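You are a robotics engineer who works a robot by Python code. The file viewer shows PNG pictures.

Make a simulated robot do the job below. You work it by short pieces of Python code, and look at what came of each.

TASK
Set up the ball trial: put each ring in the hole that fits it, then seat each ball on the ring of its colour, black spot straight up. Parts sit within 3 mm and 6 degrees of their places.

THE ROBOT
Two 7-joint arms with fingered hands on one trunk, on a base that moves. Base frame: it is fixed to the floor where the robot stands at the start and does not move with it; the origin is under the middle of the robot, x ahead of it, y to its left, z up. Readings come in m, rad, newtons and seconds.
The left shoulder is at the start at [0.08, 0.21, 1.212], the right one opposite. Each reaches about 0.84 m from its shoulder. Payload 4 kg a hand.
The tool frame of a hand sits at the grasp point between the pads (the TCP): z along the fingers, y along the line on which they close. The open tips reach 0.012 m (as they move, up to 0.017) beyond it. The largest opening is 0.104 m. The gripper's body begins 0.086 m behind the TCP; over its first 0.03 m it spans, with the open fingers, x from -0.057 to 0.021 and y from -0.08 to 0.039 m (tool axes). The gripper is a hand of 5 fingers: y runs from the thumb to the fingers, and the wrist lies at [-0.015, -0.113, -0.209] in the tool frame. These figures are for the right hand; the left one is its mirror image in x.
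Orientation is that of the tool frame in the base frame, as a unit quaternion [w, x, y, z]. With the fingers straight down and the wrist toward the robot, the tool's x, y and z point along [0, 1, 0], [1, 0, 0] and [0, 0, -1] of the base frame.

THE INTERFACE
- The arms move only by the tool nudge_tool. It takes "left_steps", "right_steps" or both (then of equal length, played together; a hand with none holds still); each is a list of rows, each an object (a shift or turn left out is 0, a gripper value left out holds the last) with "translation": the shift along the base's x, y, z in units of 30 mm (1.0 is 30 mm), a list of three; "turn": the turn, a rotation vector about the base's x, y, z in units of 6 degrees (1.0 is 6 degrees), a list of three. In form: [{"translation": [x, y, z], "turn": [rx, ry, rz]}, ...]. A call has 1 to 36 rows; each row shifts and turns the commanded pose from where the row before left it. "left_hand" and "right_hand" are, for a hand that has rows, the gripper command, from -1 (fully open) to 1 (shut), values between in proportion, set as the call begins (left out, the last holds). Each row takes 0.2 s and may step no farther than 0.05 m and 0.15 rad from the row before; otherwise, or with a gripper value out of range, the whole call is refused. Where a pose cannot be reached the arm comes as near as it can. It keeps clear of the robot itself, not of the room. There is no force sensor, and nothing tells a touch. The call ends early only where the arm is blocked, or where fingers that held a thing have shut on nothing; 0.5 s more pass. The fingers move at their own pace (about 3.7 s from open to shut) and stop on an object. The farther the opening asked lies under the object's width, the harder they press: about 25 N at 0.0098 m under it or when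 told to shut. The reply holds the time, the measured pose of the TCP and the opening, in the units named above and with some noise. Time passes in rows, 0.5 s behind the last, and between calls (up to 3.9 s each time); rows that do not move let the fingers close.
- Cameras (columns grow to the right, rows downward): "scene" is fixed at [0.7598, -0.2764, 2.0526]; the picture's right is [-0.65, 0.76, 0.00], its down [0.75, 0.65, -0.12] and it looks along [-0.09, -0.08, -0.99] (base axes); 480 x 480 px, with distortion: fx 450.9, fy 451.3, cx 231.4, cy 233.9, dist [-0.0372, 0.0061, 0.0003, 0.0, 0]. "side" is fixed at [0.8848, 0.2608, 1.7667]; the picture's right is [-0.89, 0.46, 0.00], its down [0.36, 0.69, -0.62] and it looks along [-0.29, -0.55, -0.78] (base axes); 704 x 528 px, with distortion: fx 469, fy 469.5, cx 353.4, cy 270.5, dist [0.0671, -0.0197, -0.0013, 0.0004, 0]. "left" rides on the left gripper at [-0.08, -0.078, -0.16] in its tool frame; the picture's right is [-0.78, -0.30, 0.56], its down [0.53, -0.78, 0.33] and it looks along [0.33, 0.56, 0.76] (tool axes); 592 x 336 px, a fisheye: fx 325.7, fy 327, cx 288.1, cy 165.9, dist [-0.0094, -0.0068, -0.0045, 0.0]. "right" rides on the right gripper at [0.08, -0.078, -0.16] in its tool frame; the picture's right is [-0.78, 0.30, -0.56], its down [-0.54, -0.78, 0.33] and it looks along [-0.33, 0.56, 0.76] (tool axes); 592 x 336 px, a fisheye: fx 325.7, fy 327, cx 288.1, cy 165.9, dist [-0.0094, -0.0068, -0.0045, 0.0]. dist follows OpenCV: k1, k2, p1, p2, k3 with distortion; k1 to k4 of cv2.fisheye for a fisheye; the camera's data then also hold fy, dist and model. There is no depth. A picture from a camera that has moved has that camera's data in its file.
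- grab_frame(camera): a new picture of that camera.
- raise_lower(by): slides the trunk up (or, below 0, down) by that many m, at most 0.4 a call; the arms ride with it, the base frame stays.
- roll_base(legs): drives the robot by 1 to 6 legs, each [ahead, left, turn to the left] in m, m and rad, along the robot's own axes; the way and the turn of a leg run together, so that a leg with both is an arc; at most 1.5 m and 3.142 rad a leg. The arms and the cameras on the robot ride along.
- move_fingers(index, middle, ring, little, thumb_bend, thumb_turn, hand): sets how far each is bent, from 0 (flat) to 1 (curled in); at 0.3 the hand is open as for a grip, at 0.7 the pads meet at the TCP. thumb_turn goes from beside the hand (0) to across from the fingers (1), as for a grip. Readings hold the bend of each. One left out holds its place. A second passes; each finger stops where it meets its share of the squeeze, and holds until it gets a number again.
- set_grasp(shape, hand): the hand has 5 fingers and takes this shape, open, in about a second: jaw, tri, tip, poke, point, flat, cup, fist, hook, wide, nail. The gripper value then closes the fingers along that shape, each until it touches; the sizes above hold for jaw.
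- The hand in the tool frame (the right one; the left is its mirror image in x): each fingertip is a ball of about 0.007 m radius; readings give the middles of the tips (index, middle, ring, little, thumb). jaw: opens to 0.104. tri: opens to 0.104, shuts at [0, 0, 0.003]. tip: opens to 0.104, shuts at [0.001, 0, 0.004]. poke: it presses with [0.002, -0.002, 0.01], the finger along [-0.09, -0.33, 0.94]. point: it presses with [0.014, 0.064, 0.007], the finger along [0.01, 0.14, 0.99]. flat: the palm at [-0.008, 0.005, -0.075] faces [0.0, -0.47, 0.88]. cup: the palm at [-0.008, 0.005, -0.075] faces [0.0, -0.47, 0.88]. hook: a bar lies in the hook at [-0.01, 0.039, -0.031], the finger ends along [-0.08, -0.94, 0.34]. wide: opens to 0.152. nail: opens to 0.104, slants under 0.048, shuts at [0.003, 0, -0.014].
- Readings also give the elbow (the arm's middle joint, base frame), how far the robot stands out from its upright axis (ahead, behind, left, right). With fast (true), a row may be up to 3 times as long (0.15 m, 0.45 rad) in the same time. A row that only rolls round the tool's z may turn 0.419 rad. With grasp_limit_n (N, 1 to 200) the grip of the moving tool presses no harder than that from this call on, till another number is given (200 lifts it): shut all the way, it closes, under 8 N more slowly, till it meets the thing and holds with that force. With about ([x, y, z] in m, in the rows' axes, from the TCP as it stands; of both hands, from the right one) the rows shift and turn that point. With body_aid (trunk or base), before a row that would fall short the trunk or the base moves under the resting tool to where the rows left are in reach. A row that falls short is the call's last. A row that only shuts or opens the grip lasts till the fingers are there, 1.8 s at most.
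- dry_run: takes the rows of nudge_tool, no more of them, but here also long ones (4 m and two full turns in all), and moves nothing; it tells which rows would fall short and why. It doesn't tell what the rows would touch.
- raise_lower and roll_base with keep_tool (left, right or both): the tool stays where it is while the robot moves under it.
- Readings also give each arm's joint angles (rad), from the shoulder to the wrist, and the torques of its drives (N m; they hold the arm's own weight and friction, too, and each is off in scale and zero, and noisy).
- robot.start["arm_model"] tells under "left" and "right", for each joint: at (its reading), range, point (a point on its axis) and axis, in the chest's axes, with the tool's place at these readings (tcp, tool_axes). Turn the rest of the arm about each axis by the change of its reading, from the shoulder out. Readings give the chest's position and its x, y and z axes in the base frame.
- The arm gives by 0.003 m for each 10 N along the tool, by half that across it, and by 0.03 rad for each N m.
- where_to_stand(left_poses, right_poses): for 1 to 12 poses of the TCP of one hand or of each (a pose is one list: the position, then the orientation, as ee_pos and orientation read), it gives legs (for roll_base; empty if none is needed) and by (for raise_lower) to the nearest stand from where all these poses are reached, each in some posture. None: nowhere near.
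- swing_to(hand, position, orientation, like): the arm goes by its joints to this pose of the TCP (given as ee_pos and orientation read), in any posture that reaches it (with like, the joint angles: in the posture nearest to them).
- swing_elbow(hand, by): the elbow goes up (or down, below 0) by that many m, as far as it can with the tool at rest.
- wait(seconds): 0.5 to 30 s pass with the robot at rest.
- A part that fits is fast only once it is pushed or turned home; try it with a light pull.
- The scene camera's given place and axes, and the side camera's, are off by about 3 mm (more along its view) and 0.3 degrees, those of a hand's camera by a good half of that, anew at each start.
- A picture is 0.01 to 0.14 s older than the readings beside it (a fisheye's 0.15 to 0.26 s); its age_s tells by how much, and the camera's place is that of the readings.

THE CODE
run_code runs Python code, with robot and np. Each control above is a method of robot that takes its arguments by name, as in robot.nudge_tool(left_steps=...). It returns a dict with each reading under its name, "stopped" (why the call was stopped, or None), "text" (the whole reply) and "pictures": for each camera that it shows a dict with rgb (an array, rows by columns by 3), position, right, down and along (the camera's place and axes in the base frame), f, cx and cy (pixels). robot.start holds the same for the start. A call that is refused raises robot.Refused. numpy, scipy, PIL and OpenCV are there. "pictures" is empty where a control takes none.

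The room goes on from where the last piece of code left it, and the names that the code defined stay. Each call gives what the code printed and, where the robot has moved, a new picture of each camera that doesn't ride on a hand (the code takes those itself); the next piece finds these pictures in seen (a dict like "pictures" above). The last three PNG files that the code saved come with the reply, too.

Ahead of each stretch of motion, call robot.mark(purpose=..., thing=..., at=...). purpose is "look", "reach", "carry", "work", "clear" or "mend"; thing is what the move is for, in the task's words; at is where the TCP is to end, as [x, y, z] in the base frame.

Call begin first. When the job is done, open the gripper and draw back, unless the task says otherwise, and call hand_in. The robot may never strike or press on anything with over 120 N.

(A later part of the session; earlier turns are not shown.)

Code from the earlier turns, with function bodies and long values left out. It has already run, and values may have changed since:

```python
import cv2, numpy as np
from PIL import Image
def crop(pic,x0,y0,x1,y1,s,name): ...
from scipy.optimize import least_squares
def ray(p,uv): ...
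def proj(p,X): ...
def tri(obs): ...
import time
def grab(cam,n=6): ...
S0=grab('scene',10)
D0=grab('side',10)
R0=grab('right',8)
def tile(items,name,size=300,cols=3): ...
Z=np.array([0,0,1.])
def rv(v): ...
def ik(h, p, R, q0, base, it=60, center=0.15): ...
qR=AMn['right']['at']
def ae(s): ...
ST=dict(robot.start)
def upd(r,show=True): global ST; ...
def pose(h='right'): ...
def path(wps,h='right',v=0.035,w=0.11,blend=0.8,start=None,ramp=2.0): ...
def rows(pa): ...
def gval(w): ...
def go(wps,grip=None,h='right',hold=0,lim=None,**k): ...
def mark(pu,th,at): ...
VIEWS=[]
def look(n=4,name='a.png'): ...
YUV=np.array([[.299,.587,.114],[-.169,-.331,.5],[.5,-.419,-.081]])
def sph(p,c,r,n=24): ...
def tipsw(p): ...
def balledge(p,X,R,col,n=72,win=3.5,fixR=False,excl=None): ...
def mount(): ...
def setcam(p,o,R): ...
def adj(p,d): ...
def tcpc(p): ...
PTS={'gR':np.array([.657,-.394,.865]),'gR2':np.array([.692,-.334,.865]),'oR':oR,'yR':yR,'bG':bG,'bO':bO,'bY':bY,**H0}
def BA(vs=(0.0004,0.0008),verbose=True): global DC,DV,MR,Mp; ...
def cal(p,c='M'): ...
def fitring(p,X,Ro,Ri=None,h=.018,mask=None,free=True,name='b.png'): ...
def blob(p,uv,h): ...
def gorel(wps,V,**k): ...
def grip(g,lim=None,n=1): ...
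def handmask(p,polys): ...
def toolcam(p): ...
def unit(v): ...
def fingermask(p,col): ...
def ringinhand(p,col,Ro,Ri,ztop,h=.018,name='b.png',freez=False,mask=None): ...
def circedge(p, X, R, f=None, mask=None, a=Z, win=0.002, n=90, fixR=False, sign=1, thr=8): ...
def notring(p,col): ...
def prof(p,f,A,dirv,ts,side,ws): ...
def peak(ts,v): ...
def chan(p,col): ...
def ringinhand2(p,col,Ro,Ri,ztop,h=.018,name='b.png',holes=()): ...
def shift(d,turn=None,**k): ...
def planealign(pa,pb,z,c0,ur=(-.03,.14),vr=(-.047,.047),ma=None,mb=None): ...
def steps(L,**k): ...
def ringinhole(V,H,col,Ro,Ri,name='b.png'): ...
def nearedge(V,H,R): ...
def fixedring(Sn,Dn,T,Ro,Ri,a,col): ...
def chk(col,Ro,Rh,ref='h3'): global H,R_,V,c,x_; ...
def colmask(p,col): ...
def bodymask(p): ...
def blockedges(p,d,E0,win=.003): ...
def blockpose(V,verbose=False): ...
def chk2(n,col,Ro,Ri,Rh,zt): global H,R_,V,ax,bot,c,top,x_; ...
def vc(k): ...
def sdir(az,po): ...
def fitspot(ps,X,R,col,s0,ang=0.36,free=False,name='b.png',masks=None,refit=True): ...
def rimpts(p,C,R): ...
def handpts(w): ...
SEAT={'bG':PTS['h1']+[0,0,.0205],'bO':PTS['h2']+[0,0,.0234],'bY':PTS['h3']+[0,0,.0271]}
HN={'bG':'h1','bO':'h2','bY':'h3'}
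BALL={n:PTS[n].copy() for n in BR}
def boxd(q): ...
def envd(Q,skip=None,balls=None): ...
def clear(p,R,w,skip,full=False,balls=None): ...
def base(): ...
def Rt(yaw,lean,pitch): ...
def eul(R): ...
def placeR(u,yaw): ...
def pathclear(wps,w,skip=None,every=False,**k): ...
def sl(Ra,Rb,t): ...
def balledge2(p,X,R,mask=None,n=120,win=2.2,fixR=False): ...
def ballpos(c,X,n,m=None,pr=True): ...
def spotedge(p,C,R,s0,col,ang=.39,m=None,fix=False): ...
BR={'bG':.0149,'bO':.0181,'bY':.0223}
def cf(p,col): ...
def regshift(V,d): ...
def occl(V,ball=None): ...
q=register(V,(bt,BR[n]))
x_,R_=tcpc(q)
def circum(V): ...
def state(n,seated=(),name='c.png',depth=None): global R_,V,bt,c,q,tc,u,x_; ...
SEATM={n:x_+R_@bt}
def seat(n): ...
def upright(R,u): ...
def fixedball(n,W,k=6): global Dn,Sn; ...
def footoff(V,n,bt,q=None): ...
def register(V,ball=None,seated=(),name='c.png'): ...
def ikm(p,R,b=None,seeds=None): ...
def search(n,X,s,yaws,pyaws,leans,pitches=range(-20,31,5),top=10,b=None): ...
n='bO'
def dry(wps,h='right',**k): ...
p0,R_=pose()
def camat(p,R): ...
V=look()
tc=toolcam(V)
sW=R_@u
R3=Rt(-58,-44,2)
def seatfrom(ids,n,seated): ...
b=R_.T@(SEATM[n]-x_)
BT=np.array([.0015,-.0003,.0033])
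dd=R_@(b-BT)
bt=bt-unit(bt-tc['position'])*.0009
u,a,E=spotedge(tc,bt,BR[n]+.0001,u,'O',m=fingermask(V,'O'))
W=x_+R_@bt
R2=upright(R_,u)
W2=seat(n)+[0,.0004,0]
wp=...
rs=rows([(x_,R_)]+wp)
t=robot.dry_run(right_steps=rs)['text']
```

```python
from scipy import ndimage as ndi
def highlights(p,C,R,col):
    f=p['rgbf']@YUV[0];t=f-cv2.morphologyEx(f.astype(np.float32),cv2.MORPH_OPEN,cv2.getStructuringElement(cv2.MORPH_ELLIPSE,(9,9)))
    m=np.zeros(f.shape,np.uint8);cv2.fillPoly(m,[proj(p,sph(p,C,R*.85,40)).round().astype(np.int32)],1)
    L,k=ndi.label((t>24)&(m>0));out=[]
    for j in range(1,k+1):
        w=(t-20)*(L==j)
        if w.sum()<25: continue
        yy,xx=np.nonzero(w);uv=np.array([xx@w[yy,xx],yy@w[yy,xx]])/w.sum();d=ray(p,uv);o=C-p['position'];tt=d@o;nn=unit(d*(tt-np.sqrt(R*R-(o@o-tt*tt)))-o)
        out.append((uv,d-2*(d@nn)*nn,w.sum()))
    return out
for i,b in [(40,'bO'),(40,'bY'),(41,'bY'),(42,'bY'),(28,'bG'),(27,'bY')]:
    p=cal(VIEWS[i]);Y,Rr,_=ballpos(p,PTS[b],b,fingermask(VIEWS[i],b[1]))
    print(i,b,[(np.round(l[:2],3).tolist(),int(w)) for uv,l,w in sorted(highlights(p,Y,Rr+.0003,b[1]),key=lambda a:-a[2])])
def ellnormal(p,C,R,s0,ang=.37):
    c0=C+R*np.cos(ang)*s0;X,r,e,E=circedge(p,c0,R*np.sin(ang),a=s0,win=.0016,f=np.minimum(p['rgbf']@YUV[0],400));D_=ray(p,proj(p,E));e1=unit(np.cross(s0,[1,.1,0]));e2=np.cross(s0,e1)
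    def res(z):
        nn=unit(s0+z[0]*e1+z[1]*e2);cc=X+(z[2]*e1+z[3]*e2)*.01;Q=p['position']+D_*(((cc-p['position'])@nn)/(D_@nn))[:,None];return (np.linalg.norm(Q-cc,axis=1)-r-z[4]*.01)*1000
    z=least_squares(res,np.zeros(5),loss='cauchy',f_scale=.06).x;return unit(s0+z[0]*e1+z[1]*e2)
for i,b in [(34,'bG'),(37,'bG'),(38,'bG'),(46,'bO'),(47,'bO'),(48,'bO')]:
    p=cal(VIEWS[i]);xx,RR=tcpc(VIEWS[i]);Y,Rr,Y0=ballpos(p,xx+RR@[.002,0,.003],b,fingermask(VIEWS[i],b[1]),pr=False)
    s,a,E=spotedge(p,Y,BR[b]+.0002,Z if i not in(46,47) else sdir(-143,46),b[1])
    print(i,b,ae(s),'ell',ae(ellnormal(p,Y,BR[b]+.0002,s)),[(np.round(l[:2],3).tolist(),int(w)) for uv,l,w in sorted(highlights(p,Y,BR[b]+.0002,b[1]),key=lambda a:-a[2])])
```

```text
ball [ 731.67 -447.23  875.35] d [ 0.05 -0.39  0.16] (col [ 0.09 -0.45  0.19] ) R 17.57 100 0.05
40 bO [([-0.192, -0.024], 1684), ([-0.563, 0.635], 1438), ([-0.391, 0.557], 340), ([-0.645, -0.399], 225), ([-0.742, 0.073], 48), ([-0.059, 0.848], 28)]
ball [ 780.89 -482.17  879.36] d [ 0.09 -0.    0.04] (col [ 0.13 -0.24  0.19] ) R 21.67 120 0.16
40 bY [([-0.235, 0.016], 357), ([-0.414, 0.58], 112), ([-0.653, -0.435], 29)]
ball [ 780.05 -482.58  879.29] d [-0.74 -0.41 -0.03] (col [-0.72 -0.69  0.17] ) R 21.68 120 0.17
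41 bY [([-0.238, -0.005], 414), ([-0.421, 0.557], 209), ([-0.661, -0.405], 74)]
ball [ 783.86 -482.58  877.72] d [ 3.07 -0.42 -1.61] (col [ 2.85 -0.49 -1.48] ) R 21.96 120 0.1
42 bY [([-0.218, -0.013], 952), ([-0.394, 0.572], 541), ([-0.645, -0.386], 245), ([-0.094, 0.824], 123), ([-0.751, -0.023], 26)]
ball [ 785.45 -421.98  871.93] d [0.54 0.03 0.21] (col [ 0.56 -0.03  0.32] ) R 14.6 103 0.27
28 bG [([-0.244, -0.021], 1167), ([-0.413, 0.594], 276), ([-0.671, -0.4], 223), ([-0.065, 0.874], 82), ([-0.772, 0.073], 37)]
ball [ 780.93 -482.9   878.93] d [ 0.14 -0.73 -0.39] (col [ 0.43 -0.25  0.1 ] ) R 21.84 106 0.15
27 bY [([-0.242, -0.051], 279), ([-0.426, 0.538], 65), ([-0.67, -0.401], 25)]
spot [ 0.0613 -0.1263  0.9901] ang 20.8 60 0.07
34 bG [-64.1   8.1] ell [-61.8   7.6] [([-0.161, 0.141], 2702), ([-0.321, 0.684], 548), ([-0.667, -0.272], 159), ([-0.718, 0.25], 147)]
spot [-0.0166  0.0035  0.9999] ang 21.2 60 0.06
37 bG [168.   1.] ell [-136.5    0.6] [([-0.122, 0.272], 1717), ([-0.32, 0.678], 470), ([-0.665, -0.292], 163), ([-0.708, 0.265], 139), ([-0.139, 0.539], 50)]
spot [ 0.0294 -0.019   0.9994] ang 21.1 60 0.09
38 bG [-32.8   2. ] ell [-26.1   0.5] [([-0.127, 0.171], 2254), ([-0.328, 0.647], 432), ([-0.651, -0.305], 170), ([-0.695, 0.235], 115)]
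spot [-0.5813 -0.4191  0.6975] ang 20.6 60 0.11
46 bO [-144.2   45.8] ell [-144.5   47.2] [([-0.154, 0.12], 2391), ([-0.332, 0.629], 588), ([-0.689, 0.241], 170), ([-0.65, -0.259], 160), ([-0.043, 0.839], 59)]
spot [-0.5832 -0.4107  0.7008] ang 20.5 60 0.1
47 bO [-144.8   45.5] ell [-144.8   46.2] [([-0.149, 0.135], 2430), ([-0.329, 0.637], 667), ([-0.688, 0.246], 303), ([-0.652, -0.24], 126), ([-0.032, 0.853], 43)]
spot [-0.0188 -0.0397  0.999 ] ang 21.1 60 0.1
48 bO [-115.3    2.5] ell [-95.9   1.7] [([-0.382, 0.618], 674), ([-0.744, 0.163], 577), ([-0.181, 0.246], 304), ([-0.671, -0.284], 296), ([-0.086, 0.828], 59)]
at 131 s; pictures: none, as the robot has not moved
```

```python
def adjust(d,sfrom,sto=Z,nrow=2):
    tn=np.cross(sfrom,sto);R2=rv(tn)@R_;W=x_+R_@bt;d=np.array(d)*.001
    wp=[(W+d*[1,1,.35]-R2@bt,R2),(W+d-R2@bt,R2)][-nrow:]
    return upd(robot.nudge_tool(right_steps=rows([(x_,R_)]+wp)))
r=adjust([-.7,-.05,-1.9],sdir(-105,2.1),sdir(125,.7))
state(n,['bG']);print('ell',ae(R_@ellnormal(tc,bt,BR[n],u)))
```

```text
t 131.2 stop None p [ 0.697 -0.806  0.916] ypr [-55.58  -6.16  -2.99] w 0.0282
  q [ 0.442  0.379  0.511  1.541 -0.232 -1.117 -0.019] tq [-0.31  9.42 -1.25  5.71 -0.11  1.02  0.17] elb [ 0.4601 -0.4663  1.0024] chest [ 0.2944 -0.2196  1.2906]
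  bend [0.58, 0.6, 0.99, 1.0, 0.58, 1.0] tips [[9.3, 21.9, 6.1], [-9.0, 20.7, 3.8], [-24.6, -5.7, -60.7], [-35.9, -6.8, -66.8], [0.6, -25.2, 3.4]]
view 49 cam in tool [ 0.0782 -0.078  -0.1608]
ball [ 3.74 -1.11  3.64] d [0.05 0.01 0.02] (col [-0.33  0.01 -0.16] ) R 17.78 107 0.25
spot [-0.0681  0.0987 -0.9928] ang 21.2 58 0.07
reg [-0.29  0.3  -0.52  5.26 -0.08 -0.58] [47 15  5  0  0  0 38  3 23 14] res [-0.0, 0.2, 0.34, 0.21, 0.3, 0.18, -0.37] mad 0.17 sd [0.26 0.43 0.3 ] tcp [ 695.25 -806.37  916.62]
to seat [ 0.23 -0.5  -0.39] spot az,polar [-152.5    1.1]
ell [47.4  1.2]
at 131 s; pictures: scene, side, c.png
```

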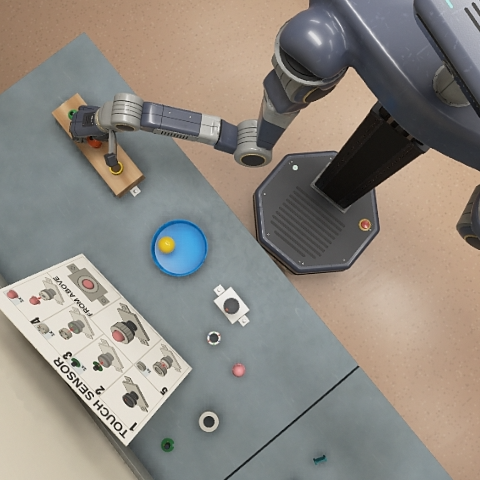

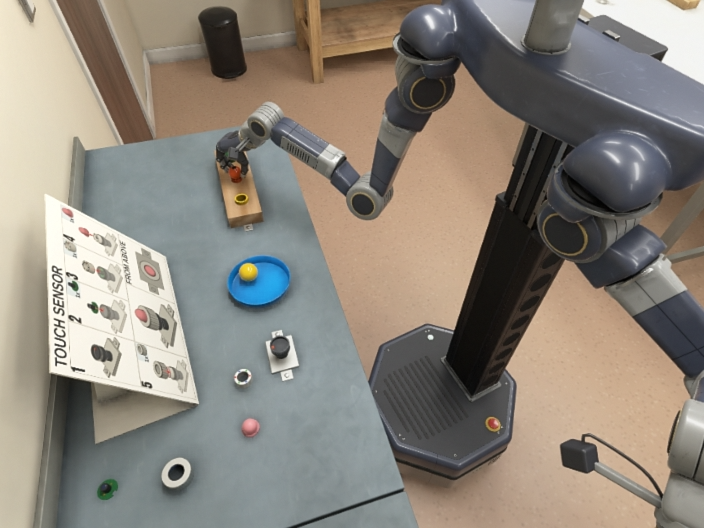

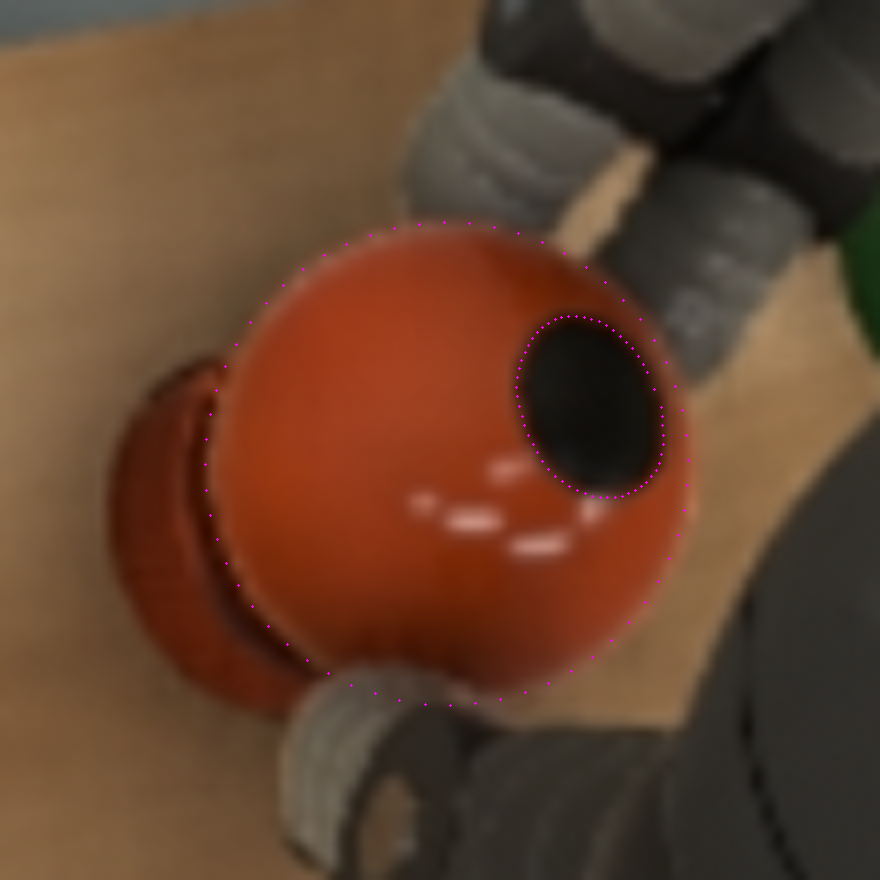

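```python
mark('clear','orange ball',seat(n)+[0,0,.06])
r=grip(gval(.056))
state(n,['bG']);print('ell',ae(R_@ellnormal(tc,bt,BR[n],u)))
```

```text
t 132.7 stop None p [ 0.6972 -0.806   0.9159] ypr [-55.69  -6.02  -3.06] w 0.0567
  q [ 0.442  0.38   0.511  1.541 -0.232 -1.117 -0.019] tq [-0.34  9.31 -0.8   5.63  0.01  0.81  0.14] elb [ 0.4605 -0.4592  1.0022] chest [ 0.2945 -0.2197  1.2906]
  bend [0.48, 0.48, 0.96, 0.96, 0.48, 1.0] tips [[9.1, 35.1, 5.1], [-8.3, 35.0, 3.8], [-23.7, -7.0, -56.0], [-37.7, -7.5, -62.4], [-0.1, -36.1, 3.2]]
view 50 cam in tool [ 0.0777 -0.0785 -0.1608]
ball [ 3.98 -1.19  3.8 ] d [ 0.24 -0.09  0.15] (col [-0.04 -0.04  0.  ] ) R 17.62 112 0.26
spot [-0.0763  0.1061 -0.9914] ang 21.2 60 0.09
reg [-0.15 -0.1   0.28  3.22 -0.05 -0.33] [45 11  5  0  0  0 38  3 26 14] res [-0.01, 0.1, 0.45, 0.14, 0.08, 0.21, -0.28] mad 0.15 sd [0.26 0.4  0.29] tcp [ 695.21 -806.4   916.12]
to seat [ 0.11 -0.66  0.29] spot az,polar [-137.8    1.5]
ell [82.   3.2]
at 133 s; pictures: scene, side, c.png
```

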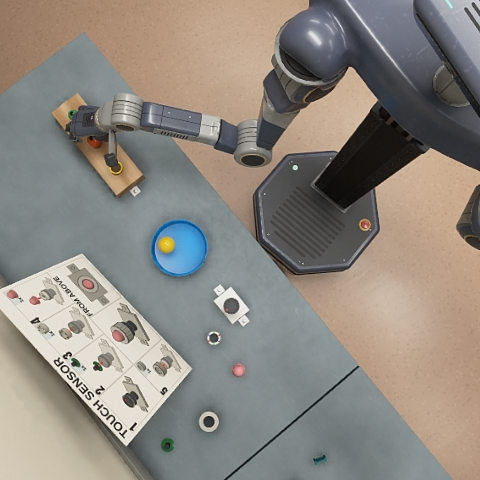

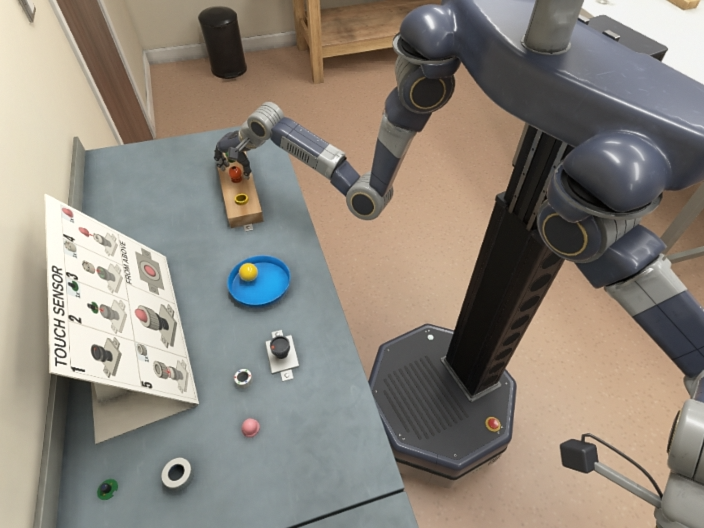

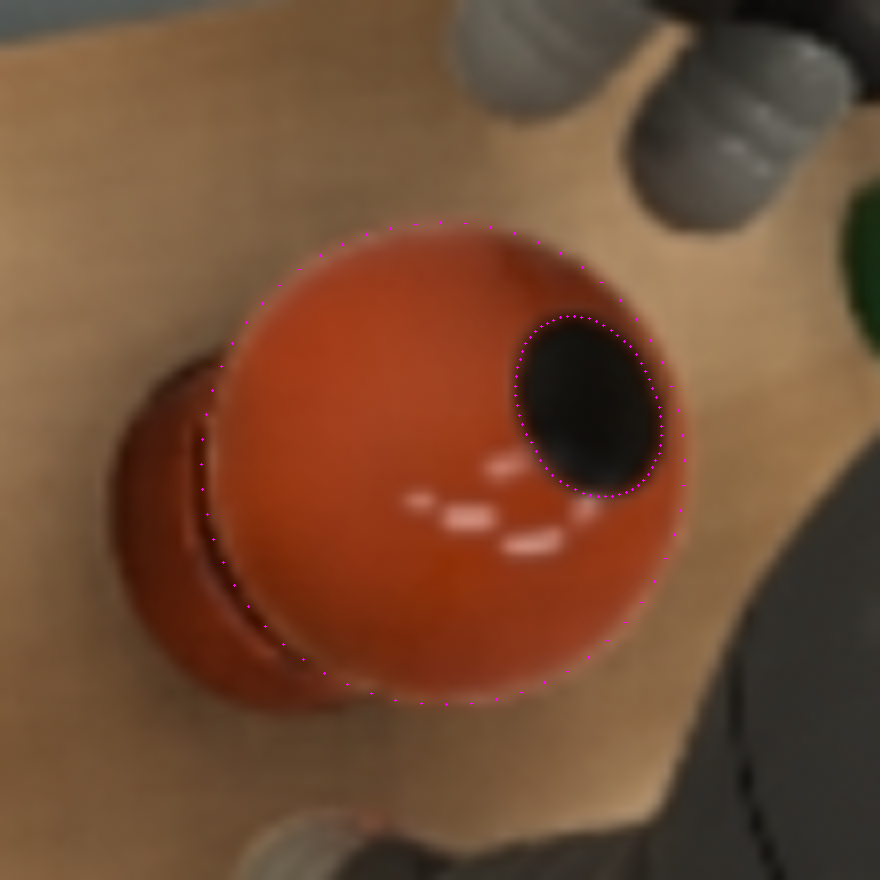

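```python
BALL['bO']=x_+R_@bt
n='bY';X=BALL[n];w=.054
cams=[S0,D0,R0,VIEWS[0],VIEWS[22],VIEWS[27],VIEWS[40],VIEWS[41],VIEWS[42]]
rng=np.random.default_rng(0);Sx=rng.normal(size=(40000,3));Sx/=np.linalg.norm(Sx,axis=1)[:,None]
for p in cams:
    v=p['position']-X;Sx=Sx[Sx@unit(v)<np.cos(np.radians(100)-.022/np.linalg.norm(v))]
print(len(Sx)/40000,ae(Sx.mean(0)),np.percentile(np.degrees(np.arccos(Sx[:,2])),[5,50,95]))
qn=np.array(ST['right_joint angles']);out=[]
for yaw in range(-60,61,15):
    for ln in [-45,-40,-35,35,40,45,50,55]:
        for pi in [-10,0,10,20]:
            R1=Rt(yaw,ln,pi);c1=clear(X-R1@BT,R1,w,n)
            if c1<2.3: continue
            a=ikm(X-R1@BT,R1,seeds=[qn,qR])
            if a is None or a[2]<.2: continue
            u2=Rt(0,-57 if ln>0 else 50,5).T@Z;po=np.degrees(np.arccos(Sx@R1@u2))
            out.append((round(po.mean()),round(np.percentile(po,95)),yaw,ln,pi,np.round(a[0],2),clear(X-R1@BT,R1,w,n,1)))
for o in sorted(out,key=lambda o:o[0]+o[1])[:16]: print(*o)
for yaw,ln in [(-100,-57),(-85,-57),(-70,-57),(-60,-50),(-60,45),(-45,50),(-30,50),(0,50),(-80,35)]:
    R1=Rt(yaw,ln,5);a=ikm(SEAT[n]-R1@BT,R1,seeds=[qn]);print(yaw,ln,None if a is None else (np.round(a[0],2),np.round(a[3],2)),clear(SEAT[n]-R1@BT,R1,.062,n,1))
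```

```text
0.158275 [-29.6 163.3] [119.9188 146.6118 169.271 ]
78 113 -15 50 10 [-0.36  0.2  -0.03  1.35 -1.15 -1.39  0.55] rim/idx:4.9 sensor/cam:15.6 floor/th:9.2 table/cam:39.8
77 114 0 55 10 [-0.28  0.05 -0.11  1.46 -1.2  -1.17  0.44] table/cam:23.3 rim/idx:8.8 floor/th:9.3 sensor/cam:62.6
77 115 0 55 0 [-0.29  0.12 -0.08  1.46 -1.05 -1.24  0.21] rim/idx:7.6 floor/idx:7.9 table/cam:35.9 sensor/cam:60.3
79 119 45 -35 0 [ 0.8   0.81 -0.81  0.76  1.41 -1.57 -0.92] rim/ring:5.8 floor/mid:7.8 table/mid:13.5 block/wr2:93.8
82 117 -15 45 10 [-0.33  0.17 -0.03  1.42 -1.08 -1.35  0.53] rim/idx:5.2 floor/th:9.1 sensor/cam:29.4 table/th:14.8
79 120 15 -40 10 [ 0.98  0.41 -0.53  1.14  1.25 -1.39 -0.72] rim/mid:5.3 floor/th:7.2 h3/wr2:42.2 table/th:12.9
81 119 0 50 0 [-0.27  0.11 -0.06  1.52 -0.96 -1.22  0.17] rim/idx:8.1 floor/idx:8.2 table/idx:13.9 sensor/cam:66.5
80 120 15 55 0 [-0.21 -0.04 -0.07  1.62 -0.96 -0.95  0.01] floor/idx:7.9 rim/mid:12.3 table/cam:35.9 sensor/cam:114.4
80 120 15 55 10 [-0.17 -0.12 -0.1   1.61 -1.16 -0.81  0.29] table/cam:23.3 floor/th:9.3 rim/idx:13.9 sensor/cam:117.6
82 119 0 50 10 [-0.26  0.03 -0.09  1.53 -1.11 -1.12  0.41] rim/idx:9.2 floor/th:9.2 table/cam:39.8 sensor/cam:68.3
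81 121 30 -35 0 [ 0.91  0.63 -0.71  1.    1.26 -1.48 -0.7 ] rim/mid:5.0 floor/mid:7.8 table/mid:13.5 h3/wr2:83.7
87 121 -15 40 10 [-0.3   0.14 -0.03  1.49 -1.   -1.31  0.52] rim/idx:5.6 floor/th:9.1 sensor/cam:45.0 table/th:14.8
83 125 30 55 0 [-0.14 -0.17 -0.    1.72 -0.7  -0.63 -0.36] floor/idx:7.9 table/cam:35.9 rim/th:16.3 sensor/wr2:180.4
83 125 30 55 10 [-0.04 -0.24 -0.05  1.7  -0.89 -0.41 -0.08] table/cam:22.6 floor/th:9.3 rim/th3:20.2 sensor/cam:170.1
86 123 0 45 0 [-0.24  0.1  -0.04  1.57 -0.86 -1.2   0.13] rim/mid:7.7 floor/idx:8.6 table/idx:14.3 sensor/cam:75.8
84 125 15 -35 10 [ 0.99  0.37 -0.53  1.23  1.17 -1.36 -0.71] rim/mid:5.9 floor/th:7.3 table/th:13.0 h3/wr2:59.1
-100 -57 (array([ 0.36, -0.2 ,  0.23,  1.72, -0.7 , -0.48,  1.95]), array([ 0.3, -0.4,  1. ])) block/lit:13.1 h3/th:16.4 bO/mid:23.3 table/wr2:83.4
-85 -57 (array([ 0.26, -0.19,  0.52,  1.69,  0.38, -0.37,  0.82]), array([ 0.3, -0.4,  1. ])) block/lit:9.2 bO/mid2:17.5 h3/th:16.4 h2/mid:26.8
-70 -57 (array([ 0.38, -0.06,  0.67,  1.6 ,  1.01, -0.72,  0.01]), array([ 0.35, -0.4 ,  0.99])) block/lit:6.9 bO/mid3:11.3 h3/th:16.4 h2/mid2:27.0
-60 -50 (array([ 0.46,  0.08,  0.7 ,  1.57,  0.89, -1.  , -0.11]), array([ 0.39, -0.42,  0.99])) bO/mid3:13.5 block/lit:14.2 h3/th:16.5 h2/lit:33.0
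-60 45 (array([ 0.01,  0.49,  0.4 ,  1.21, -1.2 , -1.46,  0.43]), array([ 0.5 , -0.42,  1.02])) block/th:17.3 h3/th:17.9 rim/cam:83.1 table/cam:100.6
-45 50 (array([ 0.04,  0.33,  0.27,  1.36, -1.13, -1.33,  0.28]), array([ 0.45, -0.43,  1.  ])) block/idx:17.1 h3/th:17.9 rim/cam:58.8 floor/cam:78.6
-30 50 (array([ 0.1 ,  0.17,  0.22,  1.55, -0.98, -1.12,  0.09]), array([ 0.4 , -0.43,  0.99])) block/idx:17.1 h3/th:17.9 rim/cam:58.9 floor/cam:78.6
0 50 (array([ 0.27, -0.07,  0.27,  1.77, -0.31, -0.65, -0.66]), array([ 0.34, -0.41,  0.99])) block/idx:17.1 h3/th:17.9 table/cam:84.3 rim/cam:97.1
-80 35 (array([-0.01,  0.67,  0.61,  1.08, -1.29, -1.55,  0.66]), array([ 0.54, -0.41,  1.05])) block/th:17.1 h3/th:17.8 bO/mid:28.1 poster/cam:83.6
at 133 s; pictures: none, as the robot has not moved
```

```python
t=time.time();FE=[]
for yaw in range(-120,76,15):
    for ln in [-60,-50,-40,-25,-10,5,20,30,40,50,58]:
        for pi in [-20,-10,0,10,20,28]:
            R=Rt(yaw,ln,pi);c1=clear(SEAT[n]-R@BT,R,.060,n)
            if c1<4: continue
            a=ik('right',SEAT[n]-R@BT,R,qn,base(),it=28)
            if a[1]<1e-3 and a[2]>.2 and abs(a[0][5])>.3: FE.append((yaw,ln,pi,R,c1,a[0]))
print(len(FE),time.time()-t)
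for yaw in range(-120,76,15): print(yaw,[(pi,min([f[1] for f in FE if f[0]==yaw and f[2]==pi],default=None),max([f[1] for f in FE if f[0]==yaw and f[2]==pi],default=None)) for pi in [-20,0,20]])
cd=unit(Mp);UF=np.array([f[3].T@Z for f in FE]);UF=np.unique(np.round(UF[(UF@cd>np.cos(np.radians(63)))&(UF[:,1]>-.3)],3),axis=0)
SW=np.concatenate([UF@f[3].T for f in FE])
from scipy.spatial import cKDTree
tr=cKDTree(SW);Ss=Sx[:800]
for pk in [(-12,48,8),(-4,50,6),(15,53,5),(45,53,5),(70,53,5),(45,-38,0),(30,-38,5),(15,-40,10),(-20,-40,5),(-70,-50,5),(-45,36,8)]:
    R1=Rt(*pk);o=[]
    for f in FE:
        if abs(f[1])<30 or f[1]*pk[1]>0 or not -10<=f[2]<=20: continue
        o.append((round(float((tr.query(Ss@R1@f[3].T)[0]<.06).mean()),2),f[:3]))
    a=ikm(X-R1@BT,R1,seeds=[qn])
    print(pk,None if a is None else np.round(a[0],2),clear(X-R1@BT,R1,.054,n,1),sorted(o,reverse=True)[:3])
```

```text
345 3.4035491943359375
-120 [(-20, None, None), (0, -60, 20), (20, 5, 20)]
-105 [(-20, None, None), (0, -60, 30), (20, 5, 30)]
-90 [(-20, None, None), (0, -50, 50), (20, 5, 40)]
-75 [(-20, None, None), (0, -50, 58), (20, 5, 58)]
-60 [(-20, None, None), (0, -50, 58), (20, 5, 58)]
-45 [(-20, None, None), (0, -40, 58), (20, 5, 50)]
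-30 [(-20, None, None), (0, -25, 58), (20, 5, 50)]
-15 [(-20, None, None), (0, -25, 58), (20, 5, 50)]
0 [(-20, None, None), (0, -25, 58), (20, 5, 50)]
15 [(-20, None, None), (0, -10, 58), (20, 5, 50)]
30 [(-20, None, None), (0, 5, 58), (20, 5, 58)]
45 [(-20, None, None), (0, 20, 58), (20, 20, 58)]
60 [(-20, None, None), (0, 20, 58), (20, 30, 58)]
75 [(-20, None, None), (0, 40, 58), (20, None, None)]
(-12, 48, 8) [-0.33  0.17 -0.04  1.42 -1.08 -1.34  0.47] rim/idx:5.4 sensor/cam:30.8 floor/th:10.4 table/cam:46.1 [(0.83, (-60, -50, 10)), (0.81, (-60, -50, 0)), (0.78, (-45, -40, 10))]
(-4, 50, 6) [-0.29  0.1  -0.07  1.48 -1.06 -1.23  0.35] rim/idx:7.2 floor/th:11.6 table/cam:43.0 sensor/cam:53.5 [(0.81, (-60, -50, 10)), (0.81, (-60, -50, 0)), (0.78, (-45, -40, 10))]
(15, 53, 5) [-0.19 -0.08 -0.07  1.64 -0.99 -0.87  0.1 ] floor/idx:11.0 table/cam:35.2 rim/idx:13.2 sensor/cam:117.5 [(0.82, (-60, -50, 10)), (0.81, (-60, -50, 0)), (0.77, (-45, -40, 10))]
(45, 53, 5) [-0.38 -0.27  0.4   1.76  0.13 -0.39 -1.1 ] rim/th:9.9 floor/idx:11.0 table/cam:35.2 block/wr2:195.3 [(0.79, (-60, -50, 10)), (0.79, (-60, -50, 0)), (0.74, (-75, -50, 10))]
(70, 53, 5) [-0.36 -0.17  0.74  1.67  1.12 -0.88 -2.29] rim/th:2.9 floor/idx:11.0 table/cam:35.2 block/wr2:133.3 [(0.78, (-60, -50, 10)), (0.78, (-60, -50, 0)), (0.76, (-75, -50, 0))]
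(45, -38, 0) [ 0.52  0.76 -0.04  0.67  0.85 -1.77 -1.02] rim/ring:3.7 floor/mid:7.4 table/mid:13.1 block/wr2:87.9 [(0.79, (75, 58, 0)), (0.77, (75, 58, 10)), (0.76, (75, 50, -10))]
(30, -38, 5) [ 0.55  0.56  0.06  0.94  0.91 -1.69 -0.89] rim/ring:5.6 floor/th:10.2 table/th:15.9 h3/wr2:62.0 [(0.76, (75, 58, 0)), (0.73, (75, 58, 10)), (0.72, (75, 50, -10))]
(15, -40, 10) [ 0.48  0.38  0.25  1.14  0.96 -1.57 -0.81] rim/mid:5.3 floor/th:7.2 h3/wr2:42.2 table/th:12.9 [(0.73, (75, 58, 0)), (0.71, (75, 58, 10)), (0.71, (75, 50, -10))]
(-20, -40, 5) [ 0.16  0.01  0.41  1.59  0.84 -1.04 -0.23] rim/mid:-2.7 floor/mid:10.1 table/mid:15.8 block/wr2:92.7 [(0.77, (75, 58, 10)), (0.77, (75, 58, 0)), (0.72, (75, 50, 10))]
(-70, -50, 5) [ 0.22 -0.27 -0.17  1.72 -0.82 -0.54  1.93] rim/lit:-8.8 floor/lit:9.5 table/lit:14.4 block/wr2:209.4 [(0.74, (75, 58, 10)), (0.72, (75, 58, 0)), (0.67, (75, 50, 10))]
(-45, 36, 8) [-0.5   0.45  0.31  1.17 -1.11 -1.62  0.78] rim/idx:-0.2 floor/th:10.2 table/th:15.9 sensor/cam:51.6 [(0.83, (-60, -50, 10)), (0.81, (-60, -50, 0)), (0.76, (-45, -40, 10))]
at 133 s; pictures: none, as the robot has not moved
```

```python
R1=Rt(-6,49,6);g=X-R1@BT;back=unit(Z*1.5-R1[:,2]);p0,R_=tcpc(q)
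wp=[(p0+[0,0,.055],R_),(p0+[0.01,.05,.08],sl(R_,R1,.15)),(g+back*.09+[0,-.03,0.01],sl(R_,R1,.95)),(g+back*.036,R1)]
pathclear(wp,.056,None,1,start=(p0,R_));pathclear([(g,R1)],.056,n,1,start=wp[-1]);dry(wp+[(g,R1)],ramp=3)
mark('reach','yellow ball',g)
r=go(wp,start=(p0,R_),ramp=3)
V=look();c=cal(V)
Y,Rr,_=ballpos(c,X,n,fingermask(V,'Y'))
Sn=cal(grab('scene',8),'S');Dn=cal(grab('side',8),'D')
tile([(p,proj(p,BALL[b]),14) for b in ['bG','bO'] for p in [Sn,Dn]],'b.png',400,2)
```

```text
min at 1 of 61 bO/th:8.4 block/th:15.2 h2/th:15.7 bG/mid:36.5
[ 4.9  4.9  5.2  6.4  8.5 11.2 14.3 17.6 21.  23.7 25.6 27.4 29.3 31.3 33.3 35.5 37.6 39.9 41.8 41.9 41.2 40.2 39.2 38.3 37.4 36.6 35.9 35.2 34.6 34.1 33.7
 33.3 33.  32.8 32.6 32.5 32.4 32.4 31.9 31.3 30.9 30.4 30.1 29.8 28.9 27.9 26.9 25.9 25.  24.  23.  22.  20.9 19.7 18.4 17.2 15.9 14.6 13.4 11.8 11.2]
min at 7 of 8 rim/idx:5.9 floor/th:11.5 sensor/cam:48.4 table/cam:46.0
[12.2 12.  11.4 10.7  8.4  5.5  3.9  3.4]
every row is in reach
17 rows
t 136.5 stop None p [ 0.7821 -0.4675  0.9172] ypr [ -5.76  -5.94 -49.23] w 0.057
  q [-0.274  0.152 -0.134  1.56  -1.023 -1.358  0.29 ] tq [ 0.49  7.06  0.39  6.03 -1.02  0.36  0.08] elb [ 0.3958 -0.4265  0.9961] chest [ 0.2953 -0.2176  1.2904]
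  bend [0.48, 0.48, 0.95, 0.96, 0.48, 1.0] tips [[9.1, 35.1, 5.1], [-8.3, 35.0, 3.8], [-25.2, -6.6, -55.9], [-37.7, -7.5, -62.4], [-0.1, -36.1, 3.2]]
view 51 cam in tool [ 0.0789 -0.0786 -0.1603]
ball [ 782.53 -480.91  877.59] d [ 1.73  1.25 -1.73] (col [ 1.81  1.18 -1.48] ) R 21.65 117 0.24
at 137 s; pictures: scene, side, a.png, b.png
```

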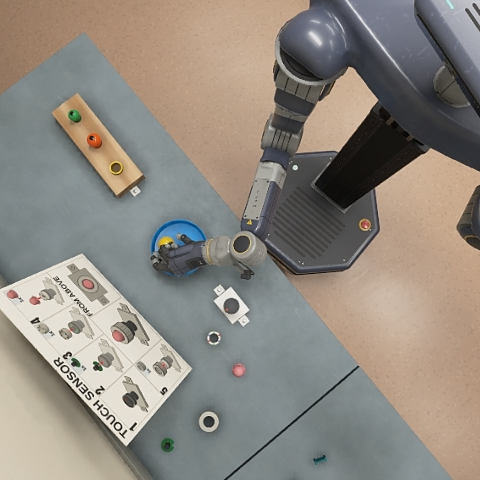

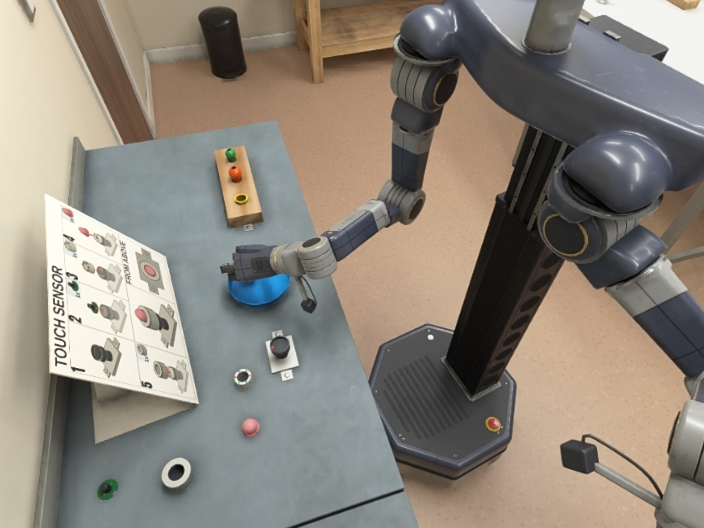

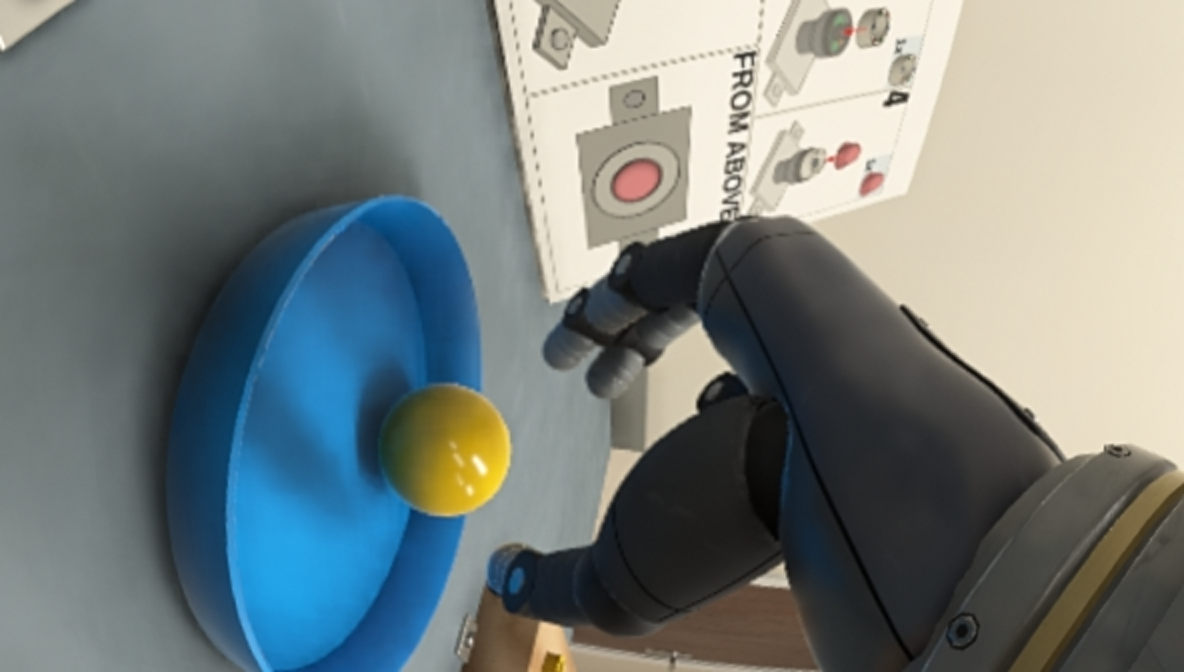

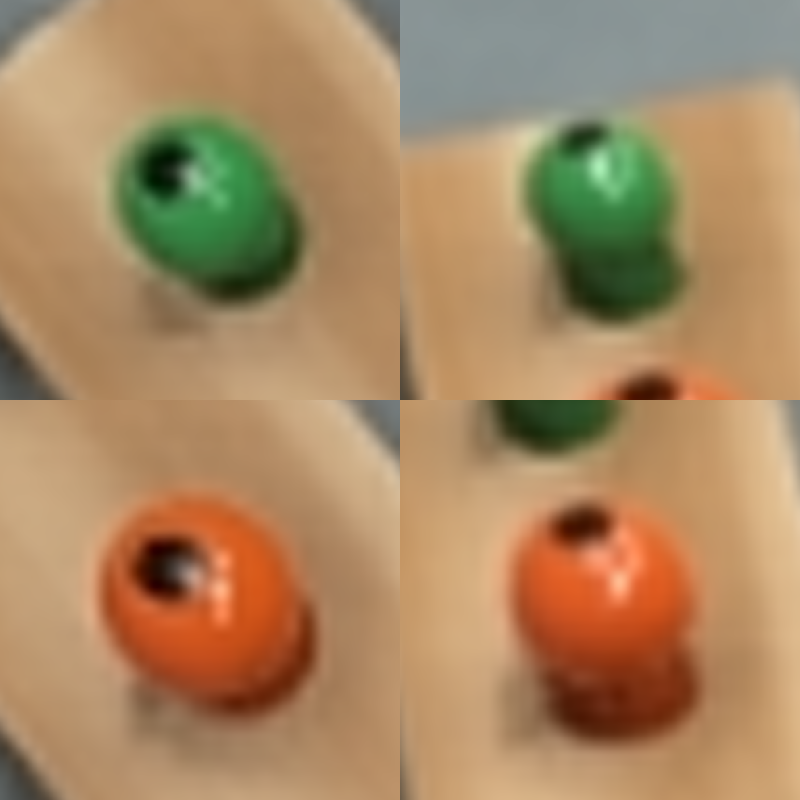

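```python
v=c['position']-X;Sx=Sx[Sx@unit(v)<np.cos(np.radians(98)-.022/np.linalg.norm(v))];Ss=Sx[:800]
print(len(Sx)/40000,ae(Sx.mean(0)),np.percentile(np.degrees(np.arccos(Sx[:,2])),[5,50,95]))
FE=[]
for yaw in range(-130,76,10):
    for ln in [-66,-60,-55,-50,-45,-40,-25,-10,5,20,30,40,50,56,62]:
        for pi in [-15,-7,0,8,15,22]:
            R=Rt(yaw,ln,pi);c1=clear(SEAT[n]-R@BT,R,.058,n)
            if c1<3: continue
            a=ik('right',SEAT[n]-R@BT,R,qn,base(),it=28)
            if a[1]<1e-3 and a[2]>.15 and abs(a[0][5])>.25: FE.append((yaw,ln,pi,R,c1,a[0]))
UF=np.array([f[3].T@Z for f in FE]);UF=np.unique(np.round(UF[(UF@cd>np.cos(np.radians(63)))&(UF[:,1]>-.3)],3),axis=0)
tr=cKDTree(np.concatenate([UF@f[3].T for f in FE]))
for pk in [(-6,49,6),(-12,50,8),(30,-38,5),(15,-40,10),(0,-35,10)]:
    Rp=Rt(*pk);o=[]
    for f in FE:
        if abs(f[1])<30 or f[1]*pk[1]>0 or f[4]<4 or f[0]>30: continue
        o.append((round(float((tr.query(Ss[:400]@Rp@f[3].T)[0]<.05).mean()),2),f[:3]))
    print(pk,sorted(o,reverse=True)[:6])
im=np.clip((V['rgbf'][180:270,175:265]/255)**.5*300,0,255).astype(np.uint8);Image.fromarray(cv2.resize(im,None,fx=8,fy=8,interpolation=cv2.INTER_CUBIC)).save('a.png')
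```

```text
0.133125 [-42.9 157. ] [118.6208 146.0195 170.1081]
(-6, 49, 6) [(1.0, (-50, -50, 15)), (1.0, (-50, -55, 15)), (1.0, (-50, -55, 8)), (0.99, (-50, -50, 8)), (0.99, (-50, -50, 0)), (0.99, (-60, -55, 15))]
(-12, 50, 8) [(1.0, (-50, -45, 15)), (1.0, (-50, -50, 15)), (1.0, (-50, -50, 8)), (1.0, (-50, -50, 0)), (1.0, (-50, -55, 15)), (1.0, (-50, -55, 8))]
(30, -38, 5) [(0.95, (-70, 62, 15)), (0.95, (-80, 56, 15)), (0.94, (-60, 62, 15)), (0.94, (-70, 62, 8)), (0.94, (-80, 56, 8)), (0.94, (-80, 56, 0))]
(15, -40, 10) [(0.95, (-70, 62, 15)), (0.95, (-80, 56, 15)), (0.94, (-80, 62, -7)), (0.93, (-70, 62, 8)), (0.93, (-80, 56, 8)), (0.92, (-60, 62, 15))]
(0, -35, 10) [(0.86, (-70, 62, 15)), (0.85, (30, 62, -7)), (0.84, (30, 62, 0)), (0.84, (-70, 62, 8)), (0.84, (-80, 56, 15)), (0.84, (-110, 40, 0))]
at 137 s; pictures: a.png
```

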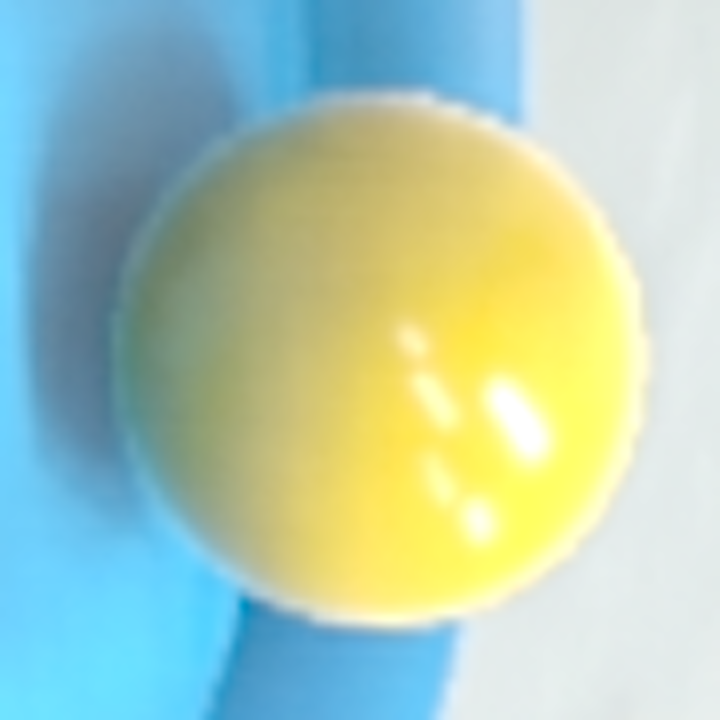

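```python
g=Y-R1@BT
r=gorel([(g,R1)],V,v=.012,ramp=1.5,grip=gval(.053))
r=grip(1,7)
V=look();tc=toolcam(V);bt,Rr,_=ballpos(tc,BT,n,fingermask(V,'Y'));print(circum(V)*1000)
p0,R_=pose();R2=Rt(-62,-54,8);g2=seat(n)-R2@bt;print(clear(g2,R2,.06,n,1))
wp=[(p0+back*.045,R_),(p0+[-.005,-.03,.09],sl(R_,R2,.2)),(g2+[.01,.04,.07],sl(R_,R2,.95)),(g2+[0,0,.03],R2),(g2+[0,0,.008],R2)]
pathclear(wp,.04,n,1);dry(wp+[(g2,R2)])
def simq(wps,start=None):
    qq=np.array(ST['right_joint angles']);o=[]
    for p,R in path(wps,start=start): qq=ik('right',p,R,qq,base(),it=14,center=.01)[0];o.append(qq)
    o=np.array(o);print('q end',np.round(o[-1],2),'q6 range',o[:,5].min().round(2),o[:,5].max().round(2))
simq(wp)
```

```text
5 rows
t 137.8 stop None p [ 0.7837 -0.4815  0.8788] ypr [ -5.72  -5.83 -49.13] w 0.0525
  q [-0.246  0.122 -0.119  1.464 -1.049 -1.257  0.379] tq [ 0.41  6.64  0.4   5.84 -1.18  0.27  0.18] elb [ 0.3869 -0.4284  0.9903] chest [ 0.2954 -0.2177  1.2904]
  bend [0.49, 0.5, 0.95, 0.96, 0.5, 1.0] tips [[8.5, 33.5, 4.2], [-8.7, 34.2, 3.6], [-25.2, -6.6, -55.9], [-37.7, -7.5, -62.4], [-0.1, -33.6, 3.6]]
t 139.3 stop None p [ 0.7836 -0.4814  0.8789] ypr [ -5.72  -5.83 -49.13] w 0.0364
  q [-0.246  0.122 -0.119  1.464 -1.049 -1.257  0.379] tq [ 0.1   7.09  0.05  5.95 -1.09  0.18  0.19] elb [ 0.3869 -0.4284  0.9903] chest [ 0.2953 -0.2177  1.2904]
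  bend [0.56, 0.57, 0.99, 0.99, 0.55, 1.0] tips [[8.7, 25.1, 4.4], [-8.6, 23.8, 4.2], [-25.3, -6.7, -59.8], [-35.9, -7.7, -66.1], [0.2, -28.7, 3.5]]
view 52 cam in tool [ 0.0805 -0.0793 -0.1617]
ball [ 0.67 -0.65  3.06] d [-0.83 -0.35 -0.24] (col [-1.28 -0.46 -0.41] ) R 21.89 58 0.18
[ 1.9977 -1.4122  3.9303]
block/lit:11.4 bO/mid3:14.2 h3/th:14.7 h2/lit:33.2
min at 0 of 64 floor/idx:7.3 rim/idx:9.1 table/idx:13.0 sensor/cam:45.7
[ 4.7  5.8  7.7  9.7 10.4 11.3 12.4 13.6 15.  16.4 18.1 19.8 21.5 23.3 25.1 26.9 28.6 30.2 31.8 32.9 33.6 34.3 34.9 35.3 35.6 36.  36.3 36.7 37.  37.3 37.7
 38.1 38.4 38.2 37.8 37.4 37.1 36.7 36.3 35.8 35.4 34.9 34.5 34.  33.5 33.  32.5 32.  31.4 30.8 30.2 29.5 28.7 27.8 26.9 24.8 22.7 20.5 18.3 16.1 14.3 12.2
  9.7  8.8]
every row is in reach
q end [ 0.49  0.04  0.67  1.57  1.03 -0.93 -0.17] q6 range -1.33 -0.91
at 139 s; pictures: scene, side, a.png
```

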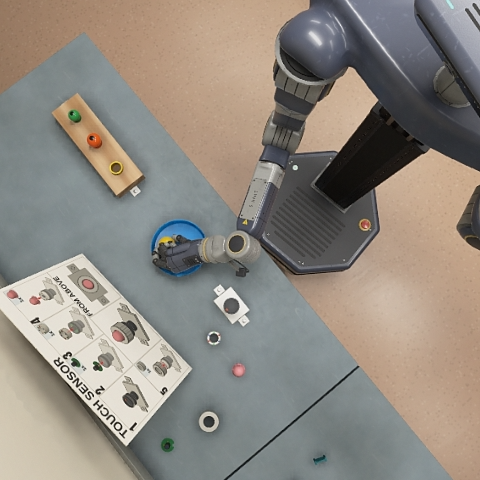

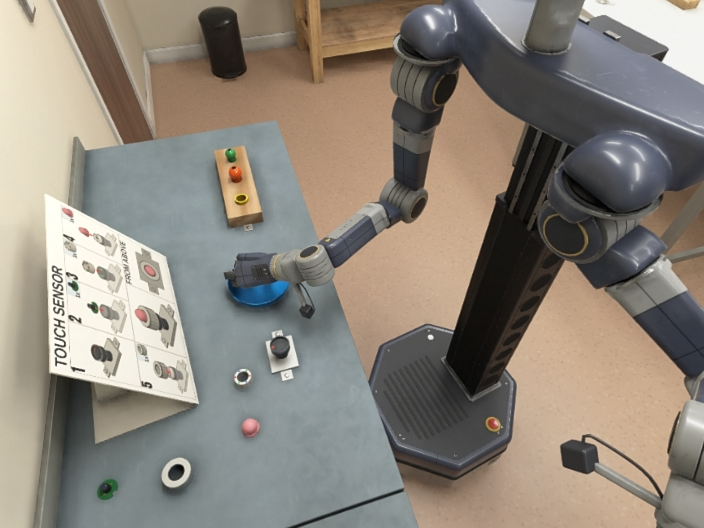

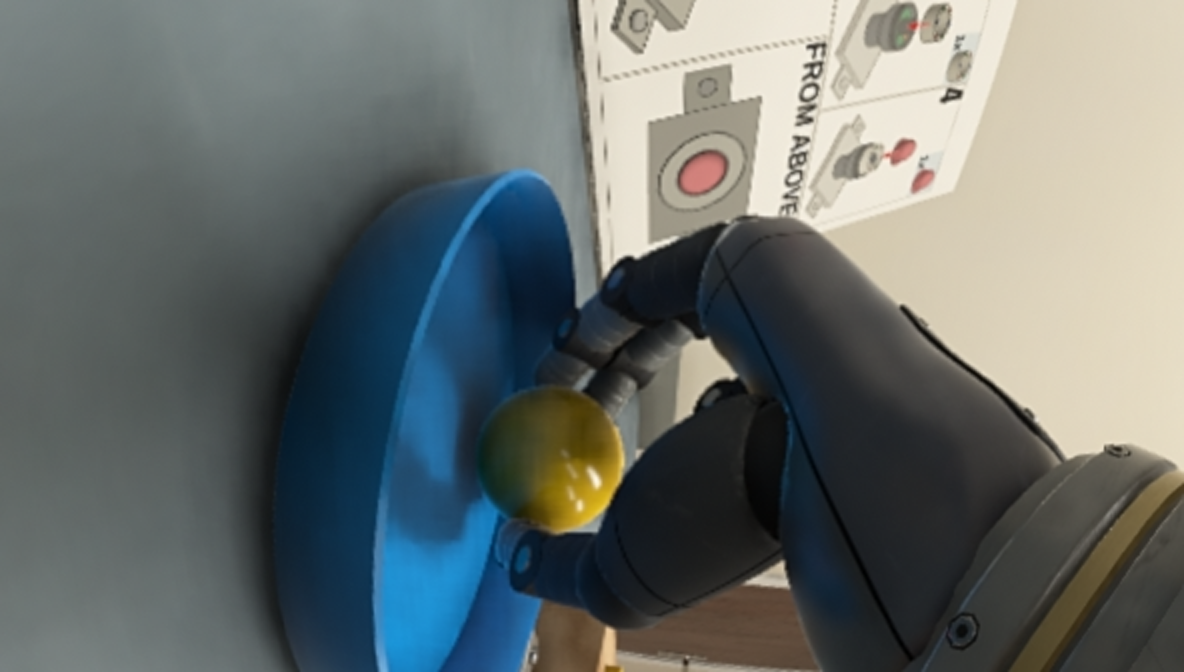

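```python
Rm=Rt(-20,-52,8);mid=(np.array([.735,-.615,.985]),Rm)
wp=[(p0+back*.045,R_),(p0+[-.005,-.02,.085],sl(R_,Rm,.22)),mid]
rest=[(g2+[0,.01,.05],R2),(g2+[0,0,.008],R2)]
pathclear(wp+rest,.04,n,1);dry(wp+rest);simq(wp+rest)
mark('carry','yellow ball',g2)
r=go(wp,v=.03,w=.115)
V=look();tc=toolcam(V);bt,Rr,_=ballpos(tc,bt,n,fingermask(V,'Y'));x_,R_=tcpc(V)
o=fixedball(n,x_+R_@bt);crop(V,0,0,592,336,2,'b.png')
```

```text
min at 0 of 76 floor/idx:7.3 rim/idx:9.1 table/idx:13.0 sensor/cam:45.7
[ 4.7  5.8  7.8  9.7 10.5 11.6 12.8 14.3 15.9 17.7 19.7 21.7 23.9 26.  28.1 30.2 32.3 34.2 35.3 36.3 37.3 38.1 38.7 39.2 39.7 40.2 40.6 41.1 41.5 40.8 40.2
 39.5 38.9 38.3 37.8 37.2 36.7 36.2 35.6 35.  34.3 33.7 32.8 31.8 30.7 29.7 28.8 28.  27.3 26.8 26.6 26.5 26.7 26.6 26.3 26.1 25.9 25.8 25.7 24.9 24.2 23.6
 23.1 22.7 22.3 22.  21.6 21.1 20.3 19.2 17.7 16.1 14.4 12.2  9.7  8.8]
every row is in reach
q end [ 0.45  0.04  0.71  1.57  1.02 -0.93 -0.17] q6 range -1.64 -0.93
19 rows
t 143.6 stop None p [ 0.734  -0.6156  0.9858] ypr [-20.23  -7.43  52.13] w 0.0363
  q [ 0.531  0.344  0.653  1.511  0.956 -1.691 -0.363] tq [ 0.04  8.91 -0.35  4.91  1.44  0.25  0.01] elb [ 0.4508 -0.4599  1.0017] chest [ 0.2938 -0.2196  1.2925]
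  bend [0.56, 0.57, 1.0, 1.0, 0.55, 1.0] tips [[8.7, 25.1, 4.4], [-8.6, 23.8, 4.2], [-24.5, -5.9, -65.2], [-36.8, -6.2, -71.0], [0.2, -28.7, 3.5]]
view 53 cam in tool [ 0.0802 -0.0786 -0.16  ]
ball [ 1.27 -0.92  3.47] d [ 0.59 -0.27  0.41] (col [ 0.69 -0.19  0.42] ) R 21.9 86 0.11
ball [ 732.77 -611.5   984.57] d [-1.52  0.63 -0.16] (col [-1.22  0.78 -0.21] ) R 20.71 120 0.17
ball [ 731.82 -613.09  986.29] d [-2.47 -0.96  1.56] (col [-2.08 -0.67  1.15] ) R 19.4 120 0.14
at 144 s; pictures: scene, side, a.png, b.png
```

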